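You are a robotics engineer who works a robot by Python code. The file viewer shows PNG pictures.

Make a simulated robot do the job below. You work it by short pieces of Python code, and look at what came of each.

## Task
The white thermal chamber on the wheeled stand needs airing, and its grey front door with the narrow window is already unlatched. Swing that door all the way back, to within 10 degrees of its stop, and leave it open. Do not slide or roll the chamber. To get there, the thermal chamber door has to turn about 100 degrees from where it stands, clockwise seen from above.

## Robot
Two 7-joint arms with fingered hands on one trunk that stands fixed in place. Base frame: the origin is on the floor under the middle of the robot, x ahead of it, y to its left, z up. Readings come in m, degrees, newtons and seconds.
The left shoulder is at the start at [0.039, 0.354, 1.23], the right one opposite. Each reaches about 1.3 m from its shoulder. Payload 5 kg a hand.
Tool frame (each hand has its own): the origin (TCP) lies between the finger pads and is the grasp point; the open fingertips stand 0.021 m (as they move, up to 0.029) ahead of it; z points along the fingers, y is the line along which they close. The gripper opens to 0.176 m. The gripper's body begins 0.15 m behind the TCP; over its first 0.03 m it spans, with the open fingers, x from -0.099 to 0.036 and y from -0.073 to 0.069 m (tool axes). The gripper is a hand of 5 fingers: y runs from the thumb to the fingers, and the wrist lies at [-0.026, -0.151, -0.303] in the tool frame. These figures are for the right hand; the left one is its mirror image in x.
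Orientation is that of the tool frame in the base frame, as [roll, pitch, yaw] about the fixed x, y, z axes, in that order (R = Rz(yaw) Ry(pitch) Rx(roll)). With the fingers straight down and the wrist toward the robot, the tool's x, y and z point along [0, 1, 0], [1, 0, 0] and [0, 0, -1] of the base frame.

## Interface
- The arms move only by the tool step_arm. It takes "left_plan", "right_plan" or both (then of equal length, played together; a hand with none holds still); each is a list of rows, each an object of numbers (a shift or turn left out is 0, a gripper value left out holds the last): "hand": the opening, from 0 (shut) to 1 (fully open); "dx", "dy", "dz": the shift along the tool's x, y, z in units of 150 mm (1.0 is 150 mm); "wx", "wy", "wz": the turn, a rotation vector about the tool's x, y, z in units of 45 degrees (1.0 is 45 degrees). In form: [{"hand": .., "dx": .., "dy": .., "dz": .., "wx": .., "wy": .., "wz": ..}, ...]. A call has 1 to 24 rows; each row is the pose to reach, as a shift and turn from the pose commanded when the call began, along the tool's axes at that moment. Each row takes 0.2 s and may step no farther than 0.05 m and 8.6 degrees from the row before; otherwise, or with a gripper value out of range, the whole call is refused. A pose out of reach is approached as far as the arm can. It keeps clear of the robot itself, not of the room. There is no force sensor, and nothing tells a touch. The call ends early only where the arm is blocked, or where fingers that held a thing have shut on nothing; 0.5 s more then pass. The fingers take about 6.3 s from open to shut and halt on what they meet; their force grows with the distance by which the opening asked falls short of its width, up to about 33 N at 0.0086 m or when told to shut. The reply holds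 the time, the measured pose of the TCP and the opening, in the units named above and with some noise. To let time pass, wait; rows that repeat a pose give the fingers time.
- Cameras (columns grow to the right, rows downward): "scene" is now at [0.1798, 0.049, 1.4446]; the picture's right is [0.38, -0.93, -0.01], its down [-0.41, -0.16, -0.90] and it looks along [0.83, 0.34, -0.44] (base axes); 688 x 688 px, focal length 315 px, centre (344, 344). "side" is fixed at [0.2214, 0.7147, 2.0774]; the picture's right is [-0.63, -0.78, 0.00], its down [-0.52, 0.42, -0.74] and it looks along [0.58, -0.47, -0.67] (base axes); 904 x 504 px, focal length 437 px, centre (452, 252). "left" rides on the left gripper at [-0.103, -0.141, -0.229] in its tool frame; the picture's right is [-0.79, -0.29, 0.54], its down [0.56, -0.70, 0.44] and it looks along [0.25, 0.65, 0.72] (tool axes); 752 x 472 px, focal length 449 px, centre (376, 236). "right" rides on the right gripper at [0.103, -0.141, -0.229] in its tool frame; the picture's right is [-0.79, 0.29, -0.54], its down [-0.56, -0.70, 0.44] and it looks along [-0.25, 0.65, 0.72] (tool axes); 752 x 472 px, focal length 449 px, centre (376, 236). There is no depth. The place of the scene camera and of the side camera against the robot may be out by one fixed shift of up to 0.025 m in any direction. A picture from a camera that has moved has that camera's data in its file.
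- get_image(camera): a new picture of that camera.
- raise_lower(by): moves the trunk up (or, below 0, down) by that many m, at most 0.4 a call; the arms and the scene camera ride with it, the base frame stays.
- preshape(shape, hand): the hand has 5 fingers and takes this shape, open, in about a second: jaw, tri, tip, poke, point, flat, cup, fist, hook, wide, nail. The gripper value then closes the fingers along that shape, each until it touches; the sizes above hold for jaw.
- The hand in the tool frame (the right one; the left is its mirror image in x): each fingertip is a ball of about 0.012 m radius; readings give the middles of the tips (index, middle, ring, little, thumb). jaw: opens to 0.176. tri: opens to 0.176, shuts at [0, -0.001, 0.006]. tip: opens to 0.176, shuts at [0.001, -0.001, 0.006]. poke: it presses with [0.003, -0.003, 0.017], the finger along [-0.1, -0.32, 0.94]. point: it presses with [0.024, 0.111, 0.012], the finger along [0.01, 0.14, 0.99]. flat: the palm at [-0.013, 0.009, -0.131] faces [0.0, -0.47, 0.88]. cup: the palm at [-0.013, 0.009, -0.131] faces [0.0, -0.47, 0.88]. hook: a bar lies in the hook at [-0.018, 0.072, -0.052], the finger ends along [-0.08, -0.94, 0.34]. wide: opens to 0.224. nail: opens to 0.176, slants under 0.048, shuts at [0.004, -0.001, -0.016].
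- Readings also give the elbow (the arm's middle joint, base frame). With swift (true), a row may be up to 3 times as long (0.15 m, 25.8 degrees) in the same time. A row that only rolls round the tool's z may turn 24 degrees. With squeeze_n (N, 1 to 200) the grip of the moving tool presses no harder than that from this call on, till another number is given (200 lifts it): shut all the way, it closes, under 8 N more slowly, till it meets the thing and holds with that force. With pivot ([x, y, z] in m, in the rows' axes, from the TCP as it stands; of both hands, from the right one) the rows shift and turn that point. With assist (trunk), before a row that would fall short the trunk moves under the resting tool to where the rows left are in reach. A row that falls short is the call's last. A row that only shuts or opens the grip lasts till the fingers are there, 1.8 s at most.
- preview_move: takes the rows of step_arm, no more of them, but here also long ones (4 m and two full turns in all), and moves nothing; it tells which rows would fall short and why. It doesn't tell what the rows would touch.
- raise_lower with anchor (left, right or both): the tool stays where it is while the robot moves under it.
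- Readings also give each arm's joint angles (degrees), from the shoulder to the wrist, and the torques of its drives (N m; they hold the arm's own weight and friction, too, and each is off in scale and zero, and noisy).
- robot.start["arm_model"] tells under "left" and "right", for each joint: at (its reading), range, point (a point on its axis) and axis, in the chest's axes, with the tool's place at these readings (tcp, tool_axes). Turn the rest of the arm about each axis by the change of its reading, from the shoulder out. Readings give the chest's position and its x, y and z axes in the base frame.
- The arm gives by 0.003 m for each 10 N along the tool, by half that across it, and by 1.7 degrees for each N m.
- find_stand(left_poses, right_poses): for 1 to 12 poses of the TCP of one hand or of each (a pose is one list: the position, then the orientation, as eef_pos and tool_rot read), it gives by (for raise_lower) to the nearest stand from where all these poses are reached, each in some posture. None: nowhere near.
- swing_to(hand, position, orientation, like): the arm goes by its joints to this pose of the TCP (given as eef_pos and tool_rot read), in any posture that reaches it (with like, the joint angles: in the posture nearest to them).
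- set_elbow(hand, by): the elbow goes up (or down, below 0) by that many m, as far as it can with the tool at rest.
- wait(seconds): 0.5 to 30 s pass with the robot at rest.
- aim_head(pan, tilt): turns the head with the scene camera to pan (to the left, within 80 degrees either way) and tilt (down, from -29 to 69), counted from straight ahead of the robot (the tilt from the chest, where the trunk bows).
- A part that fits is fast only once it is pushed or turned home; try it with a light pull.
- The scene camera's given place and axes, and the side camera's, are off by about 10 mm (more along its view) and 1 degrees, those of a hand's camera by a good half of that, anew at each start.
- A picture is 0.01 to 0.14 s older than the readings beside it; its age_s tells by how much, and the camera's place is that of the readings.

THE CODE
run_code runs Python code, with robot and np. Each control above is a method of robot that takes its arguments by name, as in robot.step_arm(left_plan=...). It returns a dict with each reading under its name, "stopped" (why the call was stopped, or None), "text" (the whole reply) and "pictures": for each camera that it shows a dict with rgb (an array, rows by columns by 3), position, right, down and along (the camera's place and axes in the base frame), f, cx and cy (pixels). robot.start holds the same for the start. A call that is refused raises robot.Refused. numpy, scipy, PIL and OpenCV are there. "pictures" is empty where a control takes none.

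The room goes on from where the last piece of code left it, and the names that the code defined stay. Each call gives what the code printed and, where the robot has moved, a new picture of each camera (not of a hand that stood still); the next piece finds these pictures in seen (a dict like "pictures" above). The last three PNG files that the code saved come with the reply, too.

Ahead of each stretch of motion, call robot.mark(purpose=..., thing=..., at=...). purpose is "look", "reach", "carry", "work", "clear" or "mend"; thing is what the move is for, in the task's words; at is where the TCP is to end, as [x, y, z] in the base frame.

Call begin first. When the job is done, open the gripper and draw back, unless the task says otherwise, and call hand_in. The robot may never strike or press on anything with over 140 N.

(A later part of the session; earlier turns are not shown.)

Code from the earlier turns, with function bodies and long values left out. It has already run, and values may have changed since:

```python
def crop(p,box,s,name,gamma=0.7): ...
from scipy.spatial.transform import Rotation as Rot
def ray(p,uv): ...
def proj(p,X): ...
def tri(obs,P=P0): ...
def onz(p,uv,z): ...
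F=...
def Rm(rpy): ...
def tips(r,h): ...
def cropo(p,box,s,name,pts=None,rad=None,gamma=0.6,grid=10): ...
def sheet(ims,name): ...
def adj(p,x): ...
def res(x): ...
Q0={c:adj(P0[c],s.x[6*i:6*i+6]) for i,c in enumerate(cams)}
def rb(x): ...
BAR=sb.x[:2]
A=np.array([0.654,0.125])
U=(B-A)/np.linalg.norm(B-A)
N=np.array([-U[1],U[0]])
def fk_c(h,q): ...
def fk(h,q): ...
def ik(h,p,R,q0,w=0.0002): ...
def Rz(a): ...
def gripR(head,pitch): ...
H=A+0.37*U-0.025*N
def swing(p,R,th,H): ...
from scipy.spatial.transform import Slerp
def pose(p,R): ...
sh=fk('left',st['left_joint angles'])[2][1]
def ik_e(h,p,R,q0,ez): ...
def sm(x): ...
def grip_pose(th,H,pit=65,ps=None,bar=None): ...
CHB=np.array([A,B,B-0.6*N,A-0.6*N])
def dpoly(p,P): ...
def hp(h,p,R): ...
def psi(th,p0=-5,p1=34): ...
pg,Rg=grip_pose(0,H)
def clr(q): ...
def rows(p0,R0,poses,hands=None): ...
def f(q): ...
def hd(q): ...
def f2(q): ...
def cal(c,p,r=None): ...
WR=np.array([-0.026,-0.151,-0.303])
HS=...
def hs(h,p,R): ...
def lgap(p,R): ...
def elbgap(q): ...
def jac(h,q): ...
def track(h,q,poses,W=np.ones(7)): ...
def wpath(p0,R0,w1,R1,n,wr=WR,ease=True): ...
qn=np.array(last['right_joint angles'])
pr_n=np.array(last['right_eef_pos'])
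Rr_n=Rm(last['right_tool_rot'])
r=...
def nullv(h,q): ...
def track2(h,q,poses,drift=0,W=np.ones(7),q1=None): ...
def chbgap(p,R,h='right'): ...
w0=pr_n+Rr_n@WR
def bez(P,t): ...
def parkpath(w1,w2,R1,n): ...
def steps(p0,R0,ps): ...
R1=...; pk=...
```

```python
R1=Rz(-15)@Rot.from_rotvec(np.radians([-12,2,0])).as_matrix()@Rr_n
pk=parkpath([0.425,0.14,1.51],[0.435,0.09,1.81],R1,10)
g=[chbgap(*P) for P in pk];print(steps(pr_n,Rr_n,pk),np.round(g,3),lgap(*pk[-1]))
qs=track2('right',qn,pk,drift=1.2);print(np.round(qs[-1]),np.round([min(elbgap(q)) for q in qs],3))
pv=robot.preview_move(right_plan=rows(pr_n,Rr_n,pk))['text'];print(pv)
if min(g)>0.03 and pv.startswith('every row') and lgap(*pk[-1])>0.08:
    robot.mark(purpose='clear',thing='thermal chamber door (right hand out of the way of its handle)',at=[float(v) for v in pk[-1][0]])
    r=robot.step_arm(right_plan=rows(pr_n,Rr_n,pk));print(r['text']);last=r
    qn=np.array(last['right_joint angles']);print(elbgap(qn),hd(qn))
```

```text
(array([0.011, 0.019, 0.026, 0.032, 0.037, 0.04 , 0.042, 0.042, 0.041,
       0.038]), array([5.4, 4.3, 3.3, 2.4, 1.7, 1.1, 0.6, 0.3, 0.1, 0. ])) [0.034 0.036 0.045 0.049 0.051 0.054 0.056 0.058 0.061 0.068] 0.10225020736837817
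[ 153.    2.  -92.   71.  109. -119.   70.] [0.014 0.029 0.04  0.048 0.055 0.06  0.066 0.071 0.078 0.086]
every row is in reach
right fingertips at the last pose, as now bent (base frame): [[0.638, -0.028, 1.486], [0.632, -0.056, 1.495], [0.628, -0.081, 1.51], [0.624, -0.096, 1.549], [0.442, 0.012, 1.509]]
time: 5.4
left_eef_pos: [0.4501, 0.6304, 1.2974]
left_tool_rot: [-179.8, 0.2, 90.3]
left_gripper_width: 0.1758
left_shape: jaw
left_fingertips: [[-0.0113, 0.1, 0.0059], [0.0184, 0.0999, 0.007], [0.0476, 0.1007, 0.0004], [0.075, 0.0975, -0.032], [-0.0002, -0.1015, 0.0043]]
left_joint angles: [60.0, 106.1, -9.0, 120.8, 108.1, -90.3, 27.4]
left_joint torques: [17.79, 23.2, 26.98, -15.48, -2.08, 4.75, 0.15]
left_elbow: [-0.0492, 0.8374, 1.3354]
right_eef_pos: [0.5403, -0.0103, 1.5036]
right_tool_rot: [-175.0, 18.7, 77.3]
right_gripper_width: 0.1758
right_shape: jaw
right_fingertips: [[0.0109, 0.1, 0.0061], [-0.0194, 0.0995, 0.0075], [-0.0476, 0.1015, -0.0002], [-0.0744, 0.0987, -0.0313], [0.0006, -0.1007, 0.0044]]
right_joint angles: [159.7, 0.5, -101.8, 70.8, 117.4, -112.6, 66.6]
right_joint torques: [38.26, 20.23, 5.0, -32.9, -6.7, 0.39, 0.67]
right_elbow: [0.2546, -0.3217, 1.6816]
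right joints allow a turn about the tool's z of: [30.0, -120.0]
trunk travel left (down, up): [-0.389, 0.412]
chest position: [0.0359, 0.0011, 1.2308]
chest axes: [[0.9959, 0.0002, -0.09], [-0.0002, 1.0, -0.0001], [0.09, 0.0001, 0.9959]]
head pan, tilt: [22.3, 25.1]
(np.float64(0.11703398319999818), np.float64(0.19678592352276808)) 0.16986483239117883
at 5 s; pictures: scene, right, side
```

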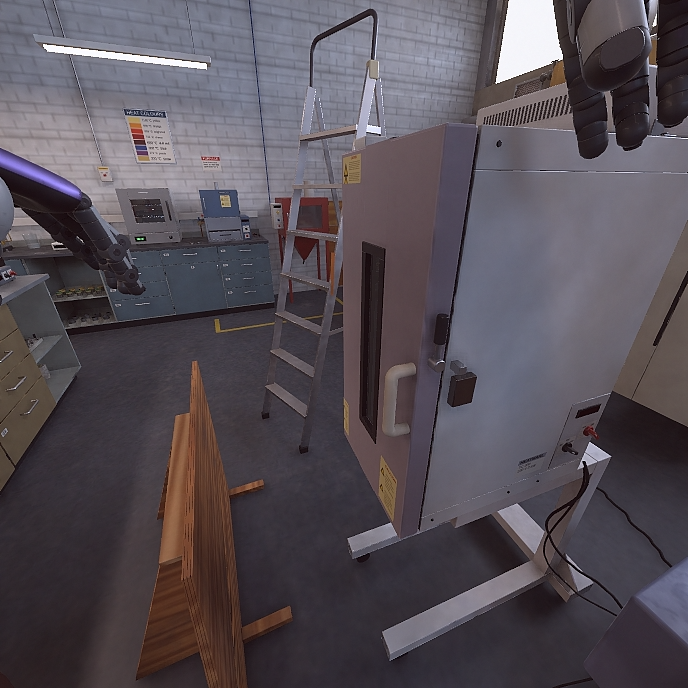

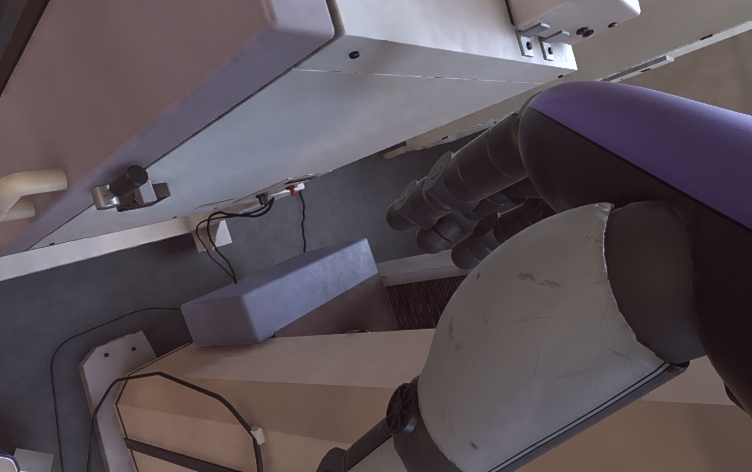

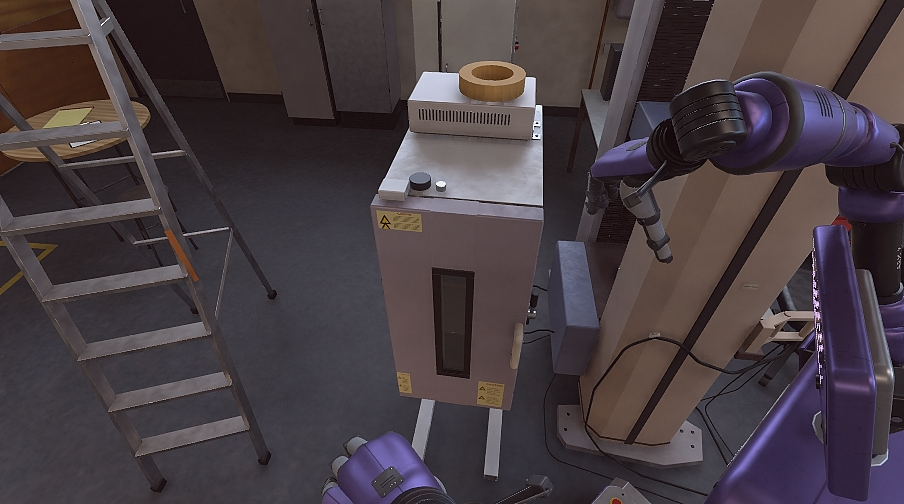

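```python
P2=dict(seen)
robot.mark(purpose='look',thing='room left of the thermal chamber door, where it and the left arm swing',at=[float(v) for v in last['left_eef_pos']])
r=robot.aim_head(pan=48,tilt=22);print(r['stopped'],r['head pan, tilt']);last=r
```

```text
None [48.1, 21.9]
at 7 s; pictures: scene, side
```

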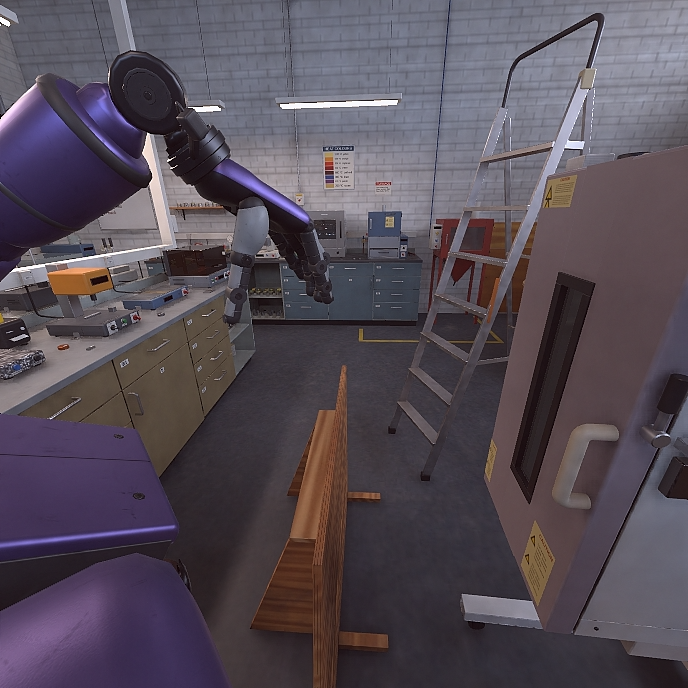

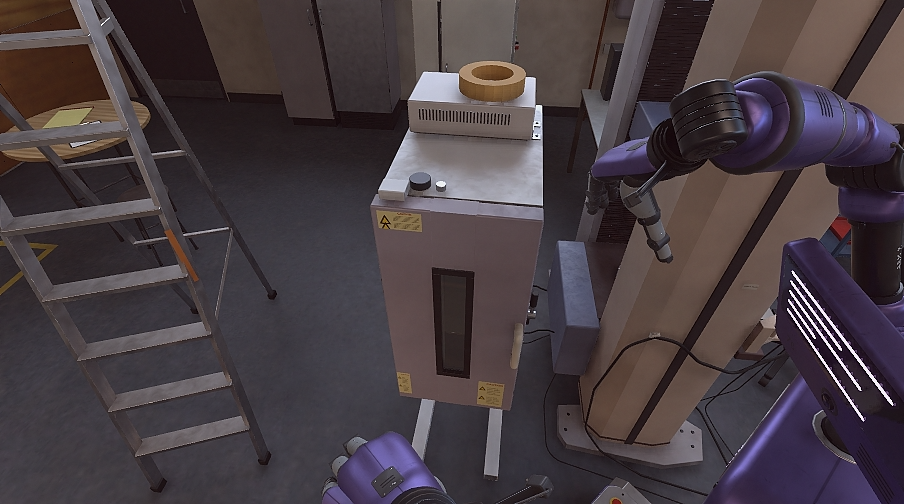

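```python
P3=dict(seen)
print(tri(dict(scene=(322,568),left=(700,420)),dict(scene=cal('scene',seen['scene']),left=Q0['left'])))
pl=np.array(last['left_eef_pos']);Rl=Rm(last['left_tool_rot']);ql=np.array(last['left_joint angles'])
pr_n=np.array(last['right_eef_pos']);Rr_n=Rm(last['right_tool_rot']);RS=hs('right',pr_n,Rr_n)
def rgap(p,R):return np.min(np.linalg.norm(hs('left',p,R)[:,None]-RS[None],axis=2)-HS[:,3,None]-HS[None,:,3])
ppre=pg+np.r_[N*0.055,0.04]
sl=Slerp([0,1],Rot.from_matrix([Rl,Rg]));ap=[]
for t in np.linspace(0,1,21)[1:]:
    t=0.3*t+0.7*sm(t);ap.append((bez([pl,ppre+np.r_[N*0.12,0.12],ppre],t),sl(min(1,t)).as_matrix()))
print(steps(pl,Rl,ap));print('chb',np.round([chbgap(p,R,'left') for p,R in ap],3),'right',np.round([rgap(*P) for P in ap],2))
full=ap+[(pg,Rg)]+[grip_pose(t,H) for t in range(4,101,4)]
for dr in(0,):
    qs=track2('left',ql,full,drift=dr)
    for i,q in enumerate(qs):
        if i%2==0:print(i,np.round(q),np.round(fk('left',q)[2][3],2))
print(robot.preview_move(left_plan=rows(pl,Rl,ap+[(pg,Rg)]))['text'])
print(robot.preview_move(left_plan=rows(pl,Rl,ap[3::4]+[(pg,Rg)]+[grip_pose(t,H) for t in np.linspace(6,100,18)]))['text'])
```

```text
(array([0.39594316, 0.46196558, 0.78337277]), {'scene': [0.6, -0.3], 'left': [0.3, 1.1]})
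(array([0.014, 0.02 , 0.025, 0.029, 0.032, 0.034, 0.035, 0.035, 0.034,
       0.033, 0.031, 0.029, 0.027, 0.024, 0.022, 0.019, 0.016, 0.013,
       0.01 , 0.007]), array([0.9, 1.3, 1.7, 2. , 2.3, 2.5, 2.7, 2.9, 3. , 3. , 3. , 3. , 2.9,
       2.7, 2.5, 2.3, 2. , 1.7, 1.3, 0.9]))
chb [0.392 0.377 0.358 0.336 0.313 0.288 0.262 0.237 0.213 0.19  0.168 0.146
 0.127 0.11  0.096 0.084 0.074 0.066 0.061 0.057] right [0.34 0.32 0.3  0.28 0.25 0.23 0.2  0.19 0.17 0.16 0.16 0.15 0.13 0.12
 0.11 0.1  0.1  0.1  0.1  0.11]
0 [ 58. 106.  -7. 122. 108. -90.  30.] [-0.03  0.84  1.34]
2 [ 49. 107.   2. 125. 108. -87.  38.] [-0.02  0.83  1.36]
4 [ 38. 112.  11. 129. 109. -80.  49.] [-0.02  0.82  1.41]
6 [ 28. 119.  17. 133. 110. -72.  62.] [-0.01  0.78  1.48]
8 [ 21. 128.  23. 136. 109. -63.  76.] [0.   0.74 1.54]
10 [ 14. 136.  27. 138. 107. -56.  91.] [0.03 0.69 1.6 ]
12 [  9. 144.  29. 139. 104. -50. 106.] [0.06 0.63 1.64]
14 [  5. 151.  31. 139. 100. -46. 119.] [0.09 0.58 1.67]
16 [  2. 156.  32. 139.  96. -44. 131.] [0.11 0.54 1.69]
18 [ -0. 159.  32. 139.  93. -42. 139.] [0.13 0.51 1.7 ]
20 [ -9. 167.  34. 135.  85. -40. 151.] [0.2  0.45 1.7 ]
22 [ -5. 158.  27. 140.  77. -36. 144.] [0.17 0.52 1.69]
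24 [ -0. 150.  18. 143.  74. -30. 130.] [0.13 0.6  1.66]
26 [  6. 145.   6. 142.  81. -20. 108.] [0.09 0.64 1.64]
28 [ 10. 140.  -3. 139. 101. -17.  74.] [0.06 0.68 1.61]
30 [ 16. 127.  -6. 134. 109. -27.  55.] [0.04 0.76 1.53]
32 [ 20. 118. -10. 128. 114. -35.  40.] [0.03 0.8  1.46]
34 [ 23. 112. -12. 121. 119. -42.  27.] [0.04 0.82 1.41]
36 [ 20. 106.  -8. 113. 121. -49.  17.] [0.06 0.84 1.37]
38 [  7. 103.   5. 104. 125. -55.   7.] [0.09 0.84 1.35]
40 [ -9. 107.  16.  93. 135. -56.  -6.] [0.13 0.83 1.37]
42 [-22. 112.  24.  81. 145. -59. -18.] [0.18 0.81 1.39]
44 [-35. 118.  30.  68. 154. -65. -29.] [0.24 0.79 1.4 ]
every row is in reach
left fingertips at the last pose, as now bent (base frame): [[0.724, 0.213, 1.122], [0.708, 0.235, 1.109], [0.691, 0.258, 1.103], [0.665, 0.287, 1.12], [0.558, 0.099, 1.119]]
every row is in reach
left fingertips at the last pose, as now bent (base frame): [[0.892, 0.637, 1.122], [0.903, 0.661, 1.109], [0.916, 0.688, 1.103], [0.928, 0.724, 1.12], [0.712, 0.726, 1.119]]
at 7 s; pictures: scene, side
```

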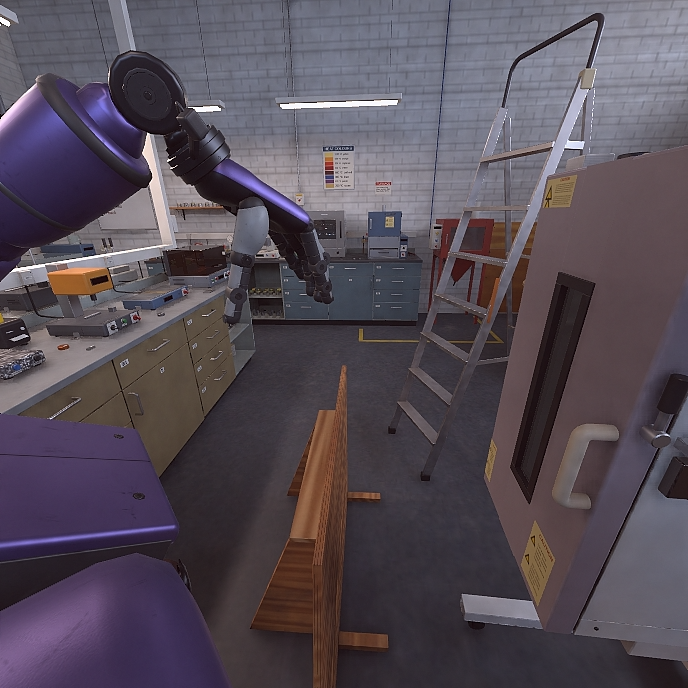

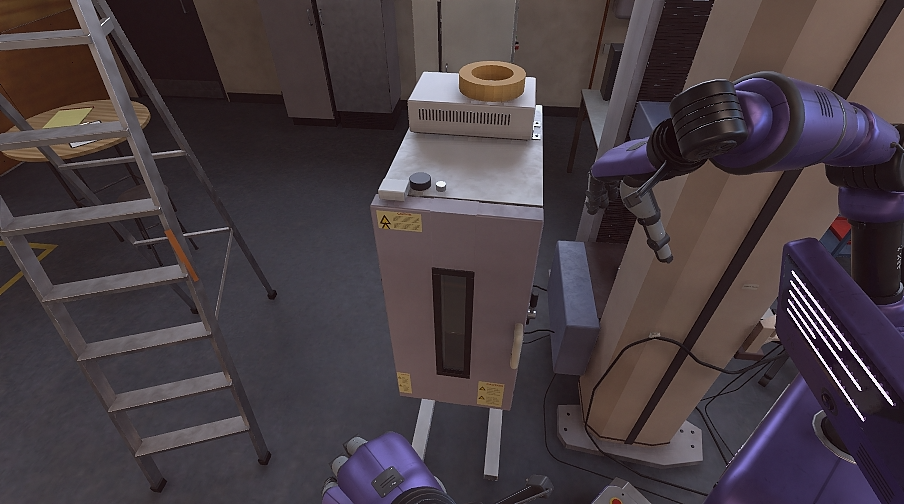

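```python
robot.mark(purpose='reach',thing='handle of the thermal chamber door',at=[float(v) for v in pg])
r=robot.step_arm(left_plan=rows(pl,Rl,ap,0.36));print(r['text']);last=r
cmd=ap[-1];print(cmd[0],pose(*cmd))
```

```text
time: 11.8
left_eef_pos: [0.6003, 0.2045, 1.1618]
left_tool_rot: [179.9, 24.9, 127.6]
left_gripper_width: 0.0617
left_shape: jaw
left_fingertips: [[-0.0101, 0.0445, 0.0068], [0.0187, 0.0434, 0.0072], [0.0484, 0.0452, 0.0001], [0.0742, 0.0496, -0.0216], [0.0004, -0.0447, 0.0045]]
left_joint angles: [-24.6, 139.3, 58.8, 139.2, 84.0, -73.1, 139.9]
left_joint torques: [40.23, 7.31, 21.35, -21.78, -5.07, -1.38, -0.18]
left_elbow: [0.2488, 0.658, 1.5691]
right_eef_pos: [0.5398, -0.0105, 1.5038]
right_tool_rot: [-174.7, 18.9, 77.4]
right_gripper_width: 0.1758
right_shape: jaw
right_fingertips: [[0.0109, 0.1, 0.0061], [-0.0194, 0.0995, 0.0075], [-0.0476, 0.1015, -0.0002], [-0.0744, 0.0987, -0.0313], [0.0006, -0.1007, 0.0044]]
right_joint angles: [159.7, 0.5, -101.7, 70.9, 117.4, -112.7, 66.6]
right_joint torques: [38.84, 20.81, 5.04, -32.06, -6.76, 0.43, 0.64]
right_elbow: [0.2524, -0.3219, 1.6808]
left joints allow a turn about the tool's z of: [80.0, -50.0]
trunk travel left (down, up): [-0.389, 0.412]
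chest position: [0.0367, -0.0014, 1.2304]
chest axes: [[0.996, 0.0001, -0.0899], [-0.0002, 1.0, 0.0], [0.0899, 0.0, 0.996]]
head pan, tilt: [48.1, 21.9]
[0.60139205 0.20345862 1.162     ] [0.6013920547938597, 0.2034586221334327, 1.1620000000000001, -179.99999999999997, 24.999999999999996, 127.75000000000001]
at 12 s; pictures: scene, left, side
```

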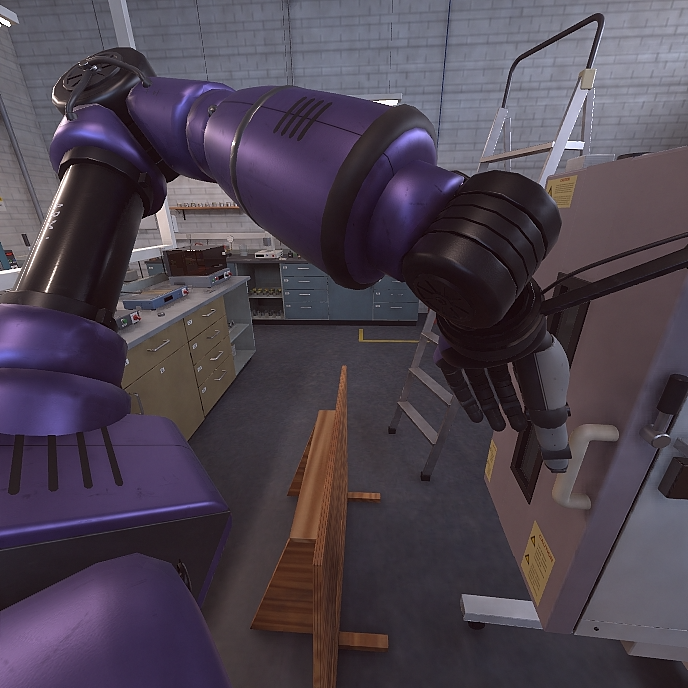

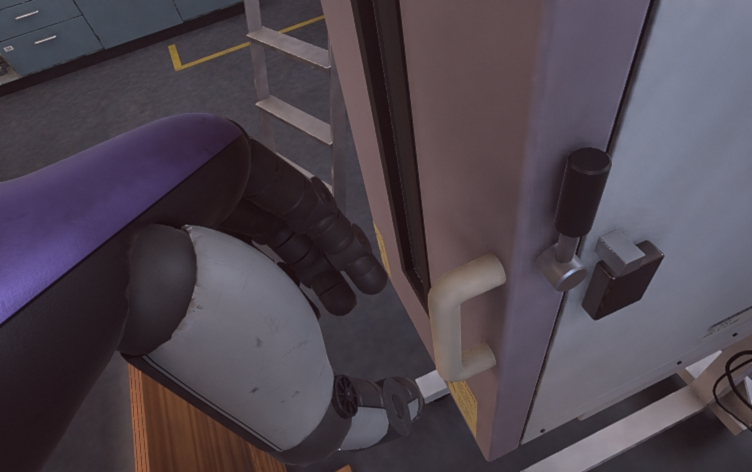

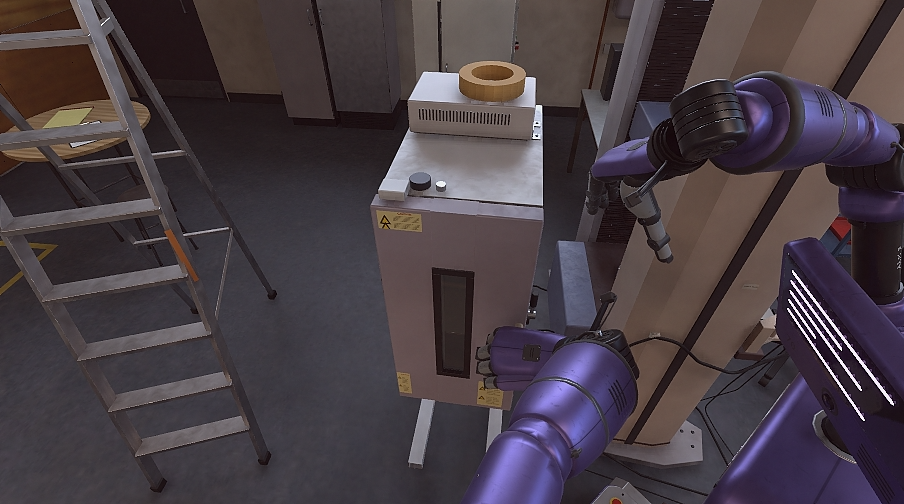

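```python
P4=dict(seen);QL=cal('left',seen['left'])
hpts=[np.r_[BAR,z] for z in(1.055,1.08,1.105,1.13,1.15)]+[np.r_[BAR-N*d,z] for d in(0.02,0.0423) for z in(1.038,1.169)]
cropo(QL,(300,200,600,472),4,'a.png',hpts+list(tips(last,'left')),0.011,grid=20)
print(proj(QL,np.r_[A,0.73]),proj(QL,[0.652,0.092,1.191]))
```

```text
[487.97680438 465.19315847] [576.6139528  281.87652544]
at 12 s; pictures: a.png
```

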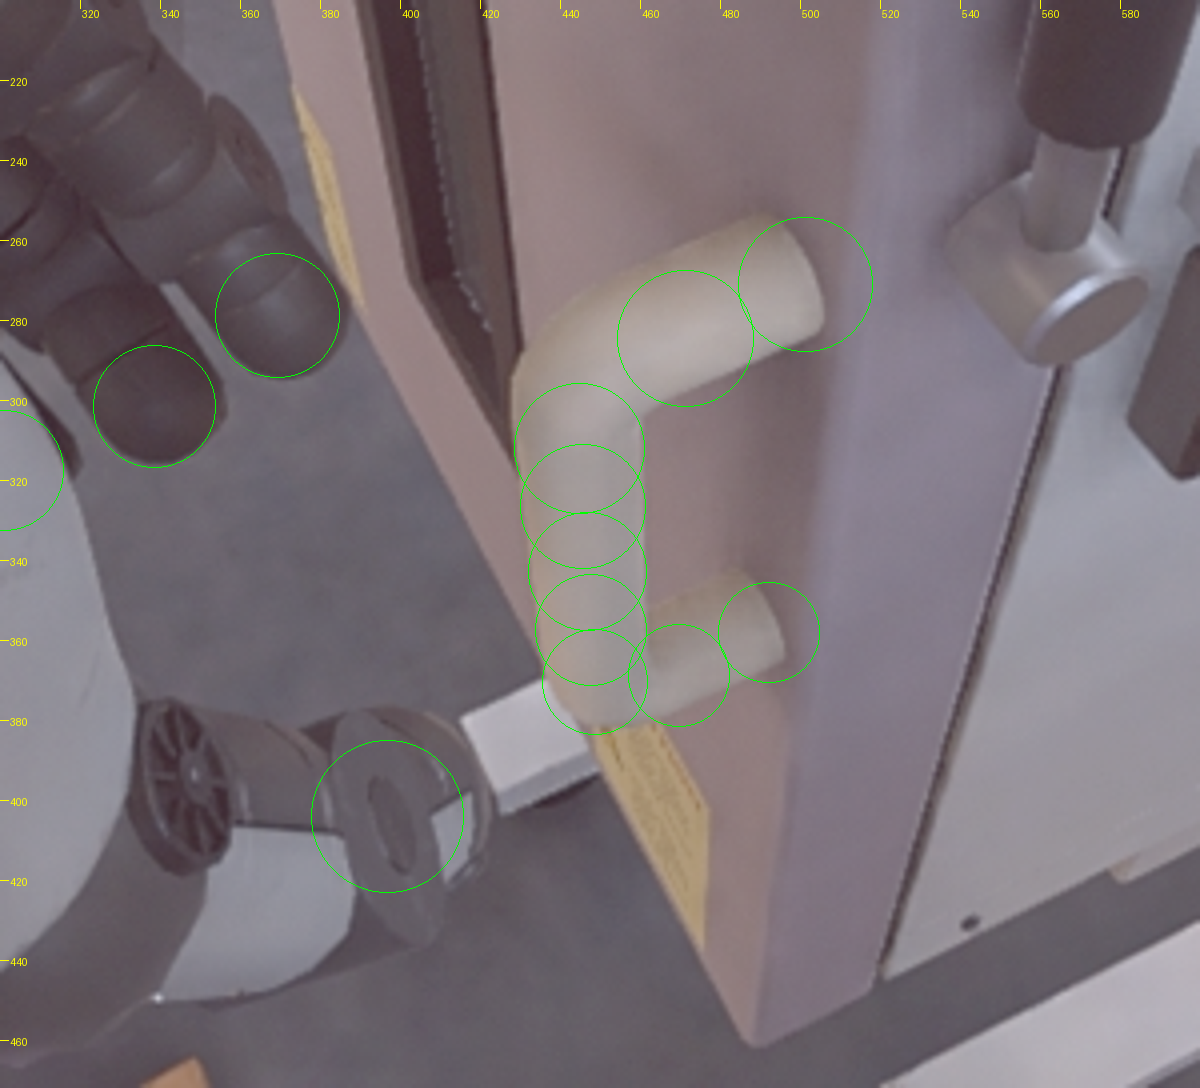

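```python
DG=0.005;pg,Rg=grip_pose(0,H)
ps=[(cmd[0]+(pg-cmd[0])*t,Rg) for t in(0.2,0.48,0.74,0.92,1,1,1)]
r=robot.step_arm(left_plan=rows(*cmd,ps,[0.34,0.32,0.29,0.26,0.23,0,0]));print(r['text']);last=r;cmd=ps[-1];print(pg)
```

```text
time: 15.5
left_eef_pos: [0.6371, 0.1612, 1.123]
left_tool_rot: [180.0, 24.8, 127.6]
left_gripper_width: 0.0141
left_shape: jaw
left_fingertips: [[-0.0102, 0.0173, 0.0048], [0.0197, 0.0208, 0.0071], [0.0481, 0.0158, -0.0001], [0.0753, 0.0195, -0.021], [-0.0003, -0.0165, 0.0038]]
left_joint angles: [-38.6, 143.4, 65.9, 135.3, 76.5, -78.5, 143.8]
left_joint torques: [50.5, 1.0, 25.8, -19.06, -5.57, -2.63, 0.02]
left_elbow: [0.3383, 0.6254, 1.5271]
right_eef_pos: [0.5401, -0.0107, 1.5038]
right_tool_rot: [-174.7, 18.9, 77.4]
right_gripper_width: 0.1758
right_shape: jaw
right_fingertips: [[0.0109, 0.1, 0.0061], [-0.0194, 0.0995, 0.0075], [-0.0476, 0.1015, -0.0002], [-0.0744, 0.0987, -0.0313], [0.0006, -0.1007, 0.0044]]
right_joint angles: [159.7, 0.5, -101.7, 70.9, 117.4, -112.7, 66.6]
right_joint torques: [38.16, 19.54, 4.83, -32.31, -6.69, 0.29, 0.66]
right_elbow: [0.2524, -0.3219, 1.6808]
left joints allow a turn about the tool's z of: [90.0, -30.0]
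trunk travel left (down, up): [-0.389, 0.412]
chest position: [0.0369, -0.0015, 1.2303]
chest axes: [[0.9959, 0.0001, -0.09], [-0.0001, 1.0, 0.0001], [0.09, -0.0001, 0.9959]]
head pan, tilt: [48.1, 21.9]
[0.63933752 0.16227946 1.122     ]
at 15 s; pictures: scene, left, side
```

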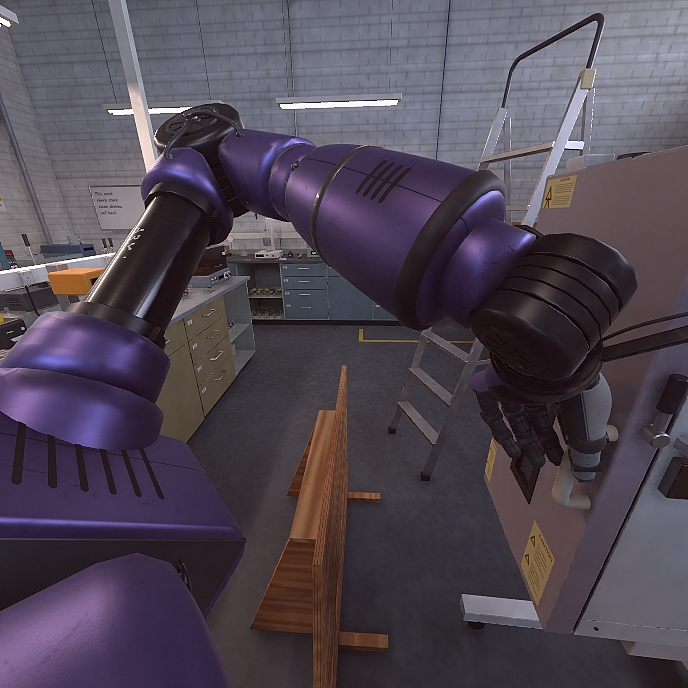

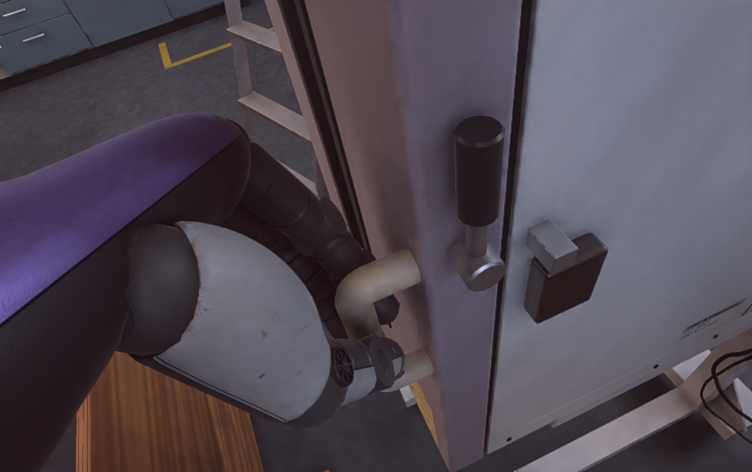

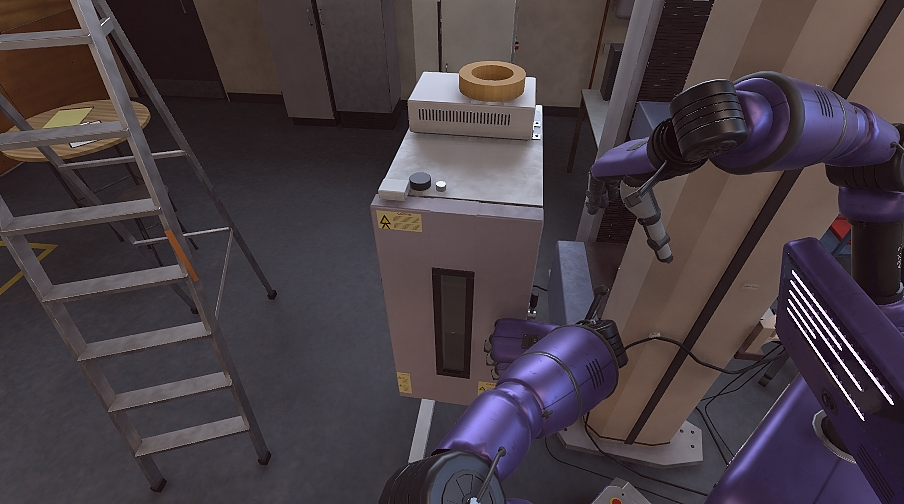

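```python
P5=dict(seen);r5=last
ths=[0.7,2,4,6.5,9.5,12.5,15.5,18.5,20.8,22]
ps=[grip_pose(t,H) for t in ths]
pv=robot.preview_move(left_plan=rows(*cmd,ps))['text'];print(pv)
if pv.startswith('every row'):
    robot.mark(purpose='work',thing='thermal chamber door',at=[float(v) for v in grip_pose(97,H)[0]])
    r=robot.step_arm(left_plan=rows(*cmd,ps));print(r['text']);last=r;cmd=ps[-1];print(np.round(pose(*cmd),4))
```

```text
every row is in reach
left fingertips at the last pose, as now bent (base frame): [[0.607, 0.282, 1.122], [0.603, 0.31, 1.108], [0.591, 0.336, 1.103], [0.585, 0.369, 1.11], [0.571, 0.283, 1.119]]
time: 17.9
left_eef_pos: [0.5792, 0.2861, 1.1217]
left_tool_rot: [-179.6, 24.9, 105.2]
left_gripper_width: 0.0109
left_shape: jaw
left_fingertips: [[-0.0103, 0.0153, 0.0058], [0.0189, 0.018, 0.0065], [0.0484, 0.0147, 0.0002], [0.076, 0.0176, -0.0209], [0.0003, -0.0192, 0.0049]]
left_joint angles: [-33.9, 110.5, 61.2, 142.9, 77.8, -65.8, 101.0]
left_joint torques: [39.06, 17.18, 28.96, -26.58, -9.42, 0.79, 0.43]
left_elbow: [0.1796, 0.8095, 1.3827]
right_eef_pos: [0.5385, -0.0109, 1.5045]
right_tool_rot: [-174.9, 18.7, 77.3]
right_gripper_width: 0.1758
right_shape: jaw
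right_fingertips: [[0.0109, 0.1, 0.0061], [-0.0194, 0.0995, 0.0075], [-0.0476, 0.1015, -0.0002], [-0.0744, 0.0987, -0.0313], [0.0006, -0.1007, 0.0044]]
right_joint angles: [159.7, 0.5, -101.7, 70.8, 117.4, -112.7, 66.6]
right_joint torques: [37.86, 20.38, 4.33, -32.56, -6.84, 0.47, 0.72]
right_elbow: [0.2532, -0.3232, 1.6828]
left joints allow a turn about the tool's z of: [250.0, -110.0]
trunk travel left (down, up): [-0.389, 0.412]
chest position: [0.0354, -0.0005, 1.2308]
chest axes: [[0.9961, 0.0001, -0.0885], [-0.0001, 1.0, 0.0001], [0.0885, -0.0001, 0.9961]]
head pan, tilt: [48.1, 21.9]
[  0.5882   0.2901   1.122  180.      25.     105.75  ]
at 18 s; pictures: scene, left, side
```

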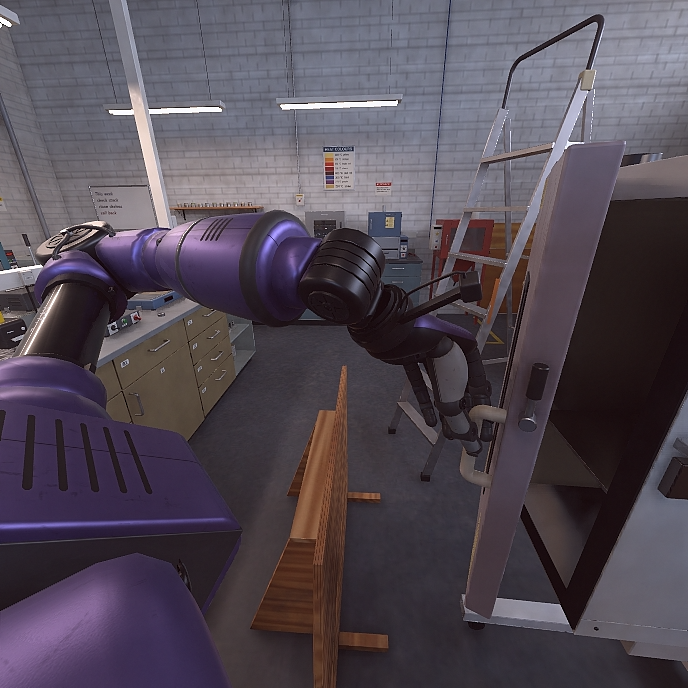

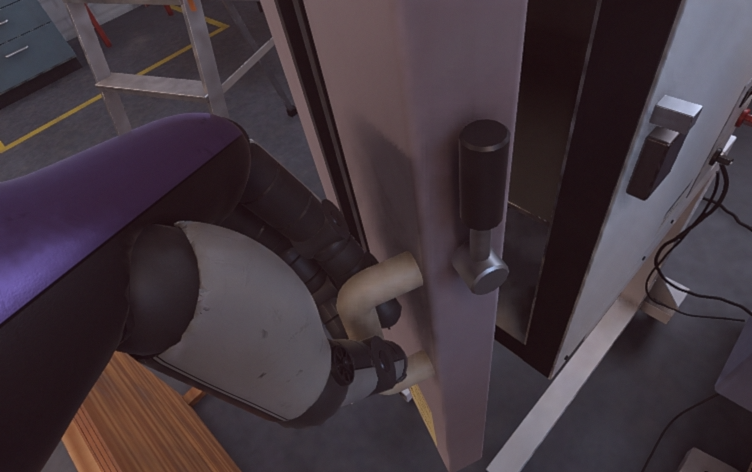

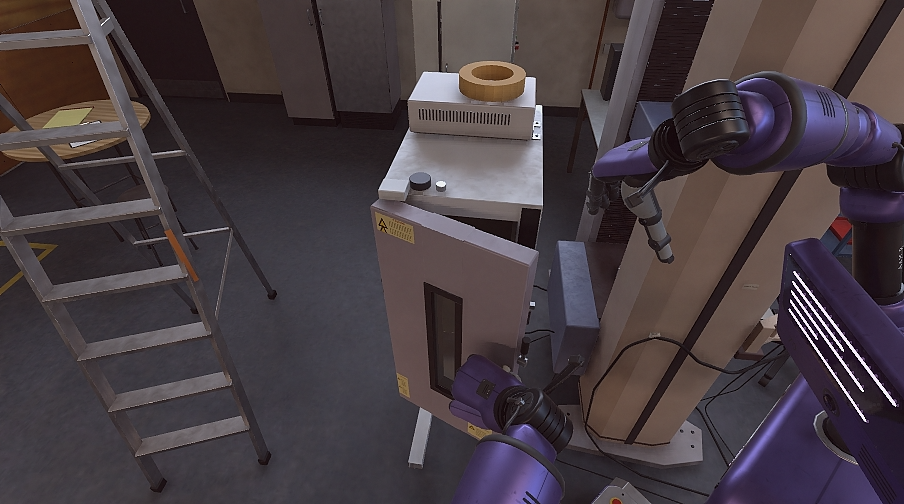

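```python
P6=dict(seen);r6=last
def dp(u,n,z,th=0,Hh=None):
    p=np.r_[A+u*U+n*N,z]
    return p if th==0 else swing(p,np.eye(3),th,Hh)[0]
H2=A+0.37*U+0.0*N
def doorpts(th,Hh):
    L=[dp(u,n,z,th,Hh) for u in(0,0.37) for n in(0,-0.042) for z in(0.731,1.518)]
    L+=[swing(tri(F[k],Q0)[0],np.eye(3),th,Hh)[0] for k in('wTL','wTR','wBL','wBR','sTL','sBL')]
    return L
for n in(-0.01,0,0.005,0.01,0.015):
    Hh=A+0.37*U+n*N
    def barc(r):
        t=np.array(r['left_fingertips']);y=(t[0,1]+t[1,1])/4+t[4,1]/2
        return (np.array(r['left_eef_pos'])+Rm(r['left_tool_rot'])[:,1]*y)[:2]
    print(n,[round(np.linalg.norm(barc(r)-Hh),4) for r in(r5,r6)])
cropo(cal('side',seen['side']),(360,180,560,320),7,'a.png',doorpts(21.5,H2))
sheet([cropo(cal('side',P5['side']),(362,185,422,250),11,None),cropo(cal('side',P6['side']),(362,185,422,250),11,None)],'b.png')
```

```text
-0.01 [np.float64(0.3598), np.float64(0.3641)]
0 [np.float64(0.3586), np.float64(0.3593)]
0.005 [np.float64(0.3581), np.float64(0.357)]
0.01 [np.float64(0.3577), np.float64(0.3547)]
0.015 [np.float64(0.3573), np.float64(0.3525)]
at 18 s; pictures: a.png, b.png
```

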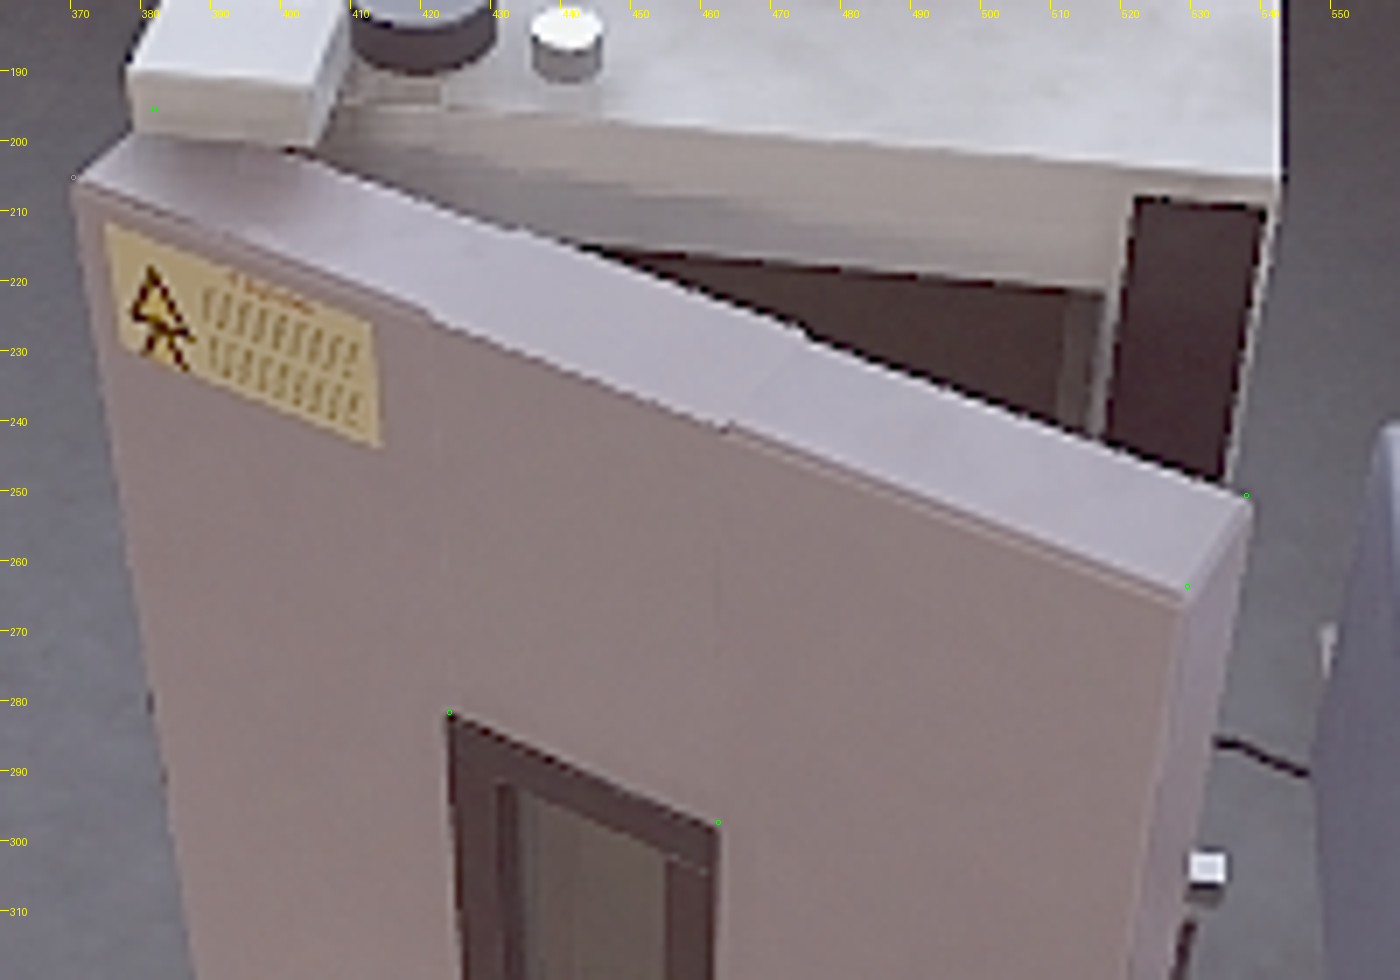

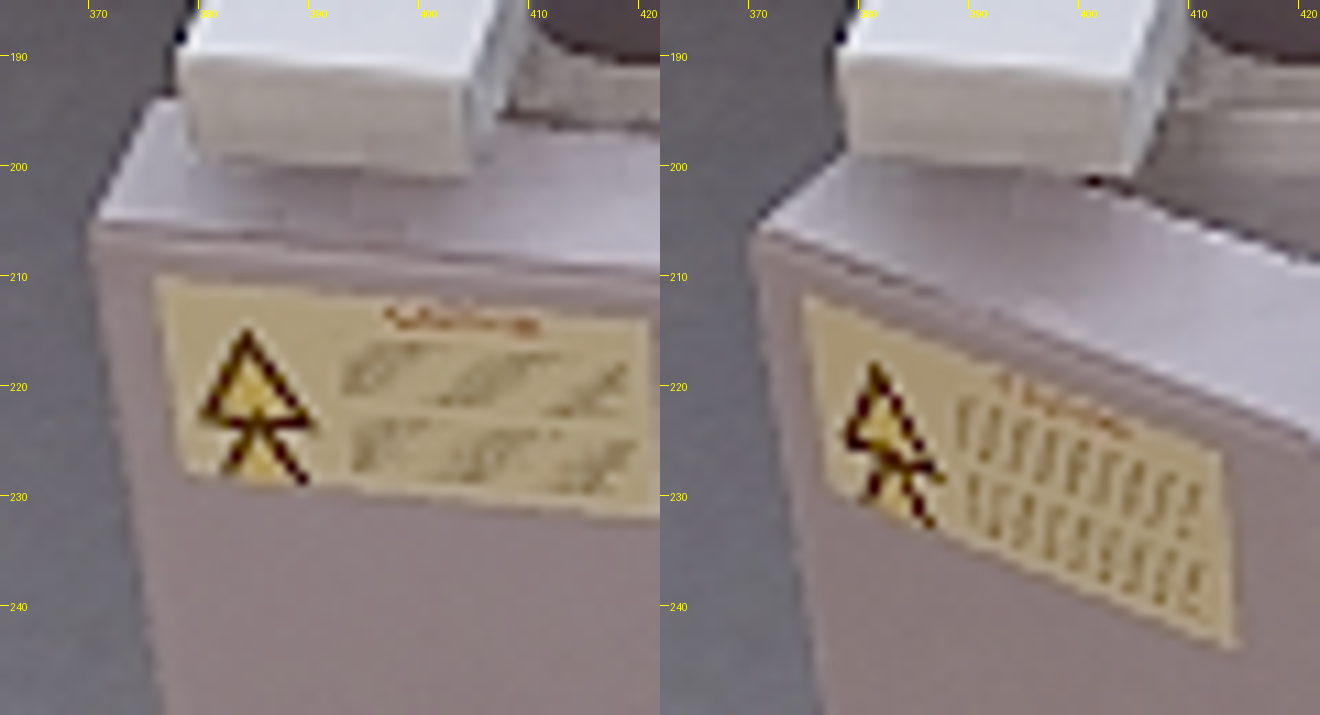

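```python
H2=A+0.373*U+0.001*N
BAR2=BAR-0.002*U
for th in(90,95,100,105,110,113):
    print(th,[(y,round(float(np.linalg.norm((lambda P:P[0]+P[1]@[0.026,-0.151,-0.303])(grip_pose(th,H2,ps=y,bar=BAR2))-sh)),3)) for y in(20,25,30,35,40,45,50)])
for th in(22,26,30,35,40):
    print(th,[(y,round(float(np.linalg.norm((lambda P:P[0]+P[1]@[0.026,-0.151,-0.303])(grip_pose(th,H2,ps=y,bar=BAR2))-sh)),3)) for y in(-8,-5,0,5)])
for pe in(24,28,32):
    ps=[grip_pose(t,H2,ps=np.interp(t,[22,40,100,113],[-5,-5,pe,pe+14]),bar=BAR2) for t in list(np.linspace(23,95,17))+[98,101,104,107,110,113]]
    print(pe,robot.preview_move(left_plan=rows(*cmd,ps))['text'][:230])
```

```text
90 [(20, 0.799), (25, 0.783), (30, 0.765), (35, 0.748), (40, 0.73), (45, 0.712), (50, 0.694)]
95 [(20, 0.847), (25, 0.83), (30, 0.813), (35, 0.796), (40, 0.778), (45, 0.76), (50, 0.742)]
100 [(20, 0.893), (25, 0.877), (30, 0.861), (35, 0.844), (40, 0.826), (45, 0.808), (50, 0.791)]
105 [(20, 0.938), (25, 0.923), (30, 0.907), (35, 0.89), (40, 0.873), (45, 0.856), (50, 0.838)]
110 [(20, 0.982), (25, 0.968), (30, 0.952), (35, 0.936), (40, 0.92), (45, 0.902), (50, 0.885)]
113 [(20, 1.008), (25, 0.994), (30, 0.979), (35, 0.963), (40, 0.947), (45, 0.93), (50, 0.912)]
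22 [(-8, 0.377), (-5, 0.371), (0, 0.363), (5, 0.357)]
26 [(-8, 0.386), (-5, 0.379), (0, 0.368), (5, 0.359)]
30 [(-8, 0.4), (-5, 0.392), (0, 0.379), (5, 0.367)]
35 [(-8, 0.424), (-5, 0.415), (0, 0.4), (5, 0.386)]
40 [(-8, 0.455), (-5, 0.445), (0, 0.428), (5, 0.413)]
24 left hand would fall short: row 23 (row 23: joint 1, 5 at its end (1 is at the shoulder); short by 0.005 m and 0.0 degrees; the last pose is in reach with the trunk moved by 0.05 m; with assist the robot looks for a place from whi
28 every row is in reach
left fingertips at the last pose, as now bent (base frame): [[0.849, 0.708, 1.122], [0.865, 0.73, 1.11], [0.876, 0.757, 1.103], [0.895, 0.785, 1.111], [0.824, 0.733, 1.119]]
32 every row is in reach
left fingertips at the last pose, as now bent (base frame): [[0.851, 0.708, 1.122], [0.865, 0.732, 1.11], [0.874, 0.759, 1.103], [0.891, 0.788, 1.111], [0.824, 0.732, 1.119]]
at 18 s; pictures: scene, side
```

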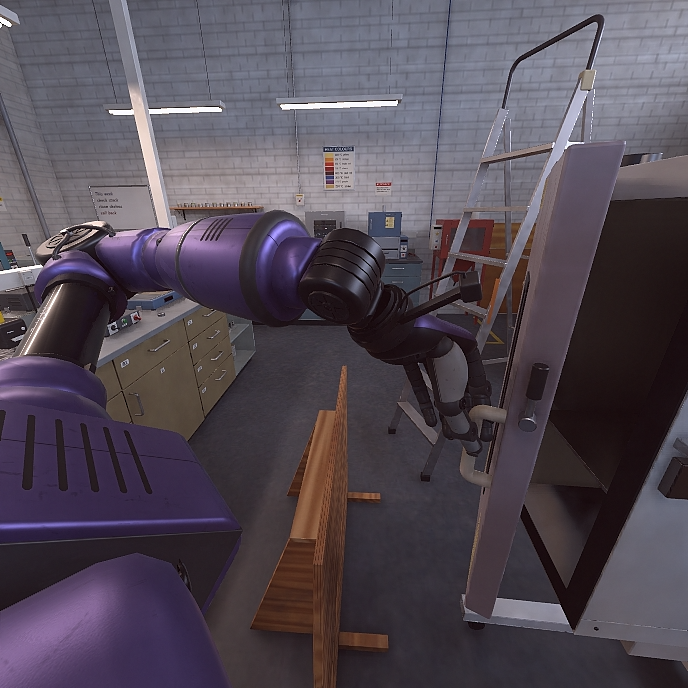

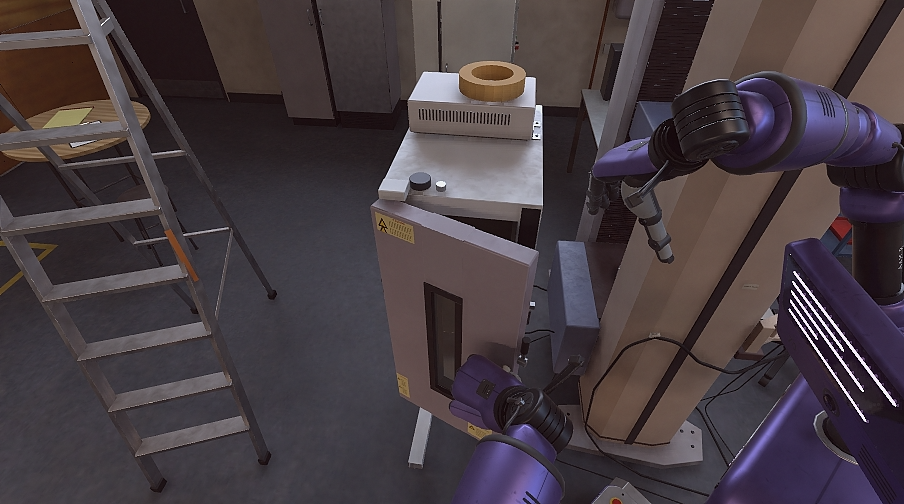

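```python
def psi2(t):return float(np.interp(t,[22,25,35,100,113],[-5,-6,-5,29,43]))
tt=np.linspace(0,1,25)[1:];ths=22+72*(0.35*tt+0.65*sm(tt))
ps=[grip_pose(t,H2,ps=psi2(t),bar=BAR2) for t in ths];print(steps(*cmd,ps))
pv=robot.preview_move(left_plan=rows(*cmd,ps))['text'];print(pv)
if pv.startswith('every row'):
    robot.mark(purpose='work',thing='thermal chamber door',at=[float(v) for v in grip_pose(100,H2,ps=29,bar=BAR2)[0]])
    r=robot.step_arm(left_plan=rows(*cmd,ps));print(r['text']);last=r;cmd=ps[-1];print(np.round(pose(*cmd),4))
```

```text
(array([0.013, 0.011, 0.014, 0.016, 0.018, 0.02 , 0.021, 0.023, 0.024,
       0.024, 0.025, 0.025, 0.025, 0.025, 0.024, 0.023, 0.022, 0.021,
       0.02 , 0.018, 0.016, 0.013, 0.011, 0.008]), array([1.7, 2.3, 1.9, 2.3, 2.5, 2.5, 1.6, 1.7, 1.8, 1.8, 1.9, 1.9, 1.9,
       1.9, 1.8, 1.8, 1.7, 1.6, 1.5, 1.4, 1.2, 1. , 0.8, 0.6]))
every row is in reach
left fingertips at the last pose, as now bent (base frame): [[0.74, 0.662, 1.122], [0.754, 0.685, 1.11], [0.764, 0.713, 1.103], [0.781, 0.741, 1.11], [0.714, 0.686, 1.118]]
time: 23.2
left_eef_pos: [0.7336, 0.6808, 1.1235]
left_tool_rot: [179.4, 25.1, 63.9]
left_gripper_width: 0.011
left_shape: jaw
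left_fingertips: [[-0.0094, 0.0086, 0.0036], [0.0193, 0.0209, 0.0066], [0.0474, 0.0125, -0.0003], [0.0739, 0.0158, -0.0205], [-0.0033, -0.0144, 0.0049]]
left_joint angles: [-45.0, 107.4, 54.9, 72.4, 137.5, -73.6, -24.1]
left_joint torques: [52.8, 32.64, 36.56, -4.73, 5.01, 2.56, 0.21]
left_elbow: [0.186, 0.8213, 1.3304]
right_eef_pos: [0.5399, -0.0094, 1.5054]
right_tool_rot: [-174.8, 18.7, 77.4]
right_gripper_width: 0.1758
right_shape: jaw
right_fingertips: [[0.0109, 0.1, 0.0061], [-0.0194, 0.0995, 0.0075], [-0.0476, 0.1015, -0.0002], [-0.0744, 0.0987, -0.0313], [0.0006, -0.1007, 0.0044]]
right_joint angles: [159.7, 0.5, -101.7, 70.7, 117.4, -112.7, 66.6]
right_joint torques: [38.18, 19.77, 5.18, -32.96, -6.52, 0.33, 0.65]
right_elbow: [0.2529, -0.3216, 1.6789]
left joints allow a turn about the tool's z of: [50.0, -150.0]
trunk travel left (down, up): [-0.389, 0.412]
chest position: [0.0377, -0.0, 1.2306]
chest axes: [[0.9959, 0.0, -0.0904], [0.0, 1.0, -0.0001], [0.0904, 0.0001, 0.9959]]
head pan, tilt: [48.1, 21.9]
[  0.732    0.681    1.122  180.      25.      64.6115]
at 23 s; pictures: scene, left, side
```

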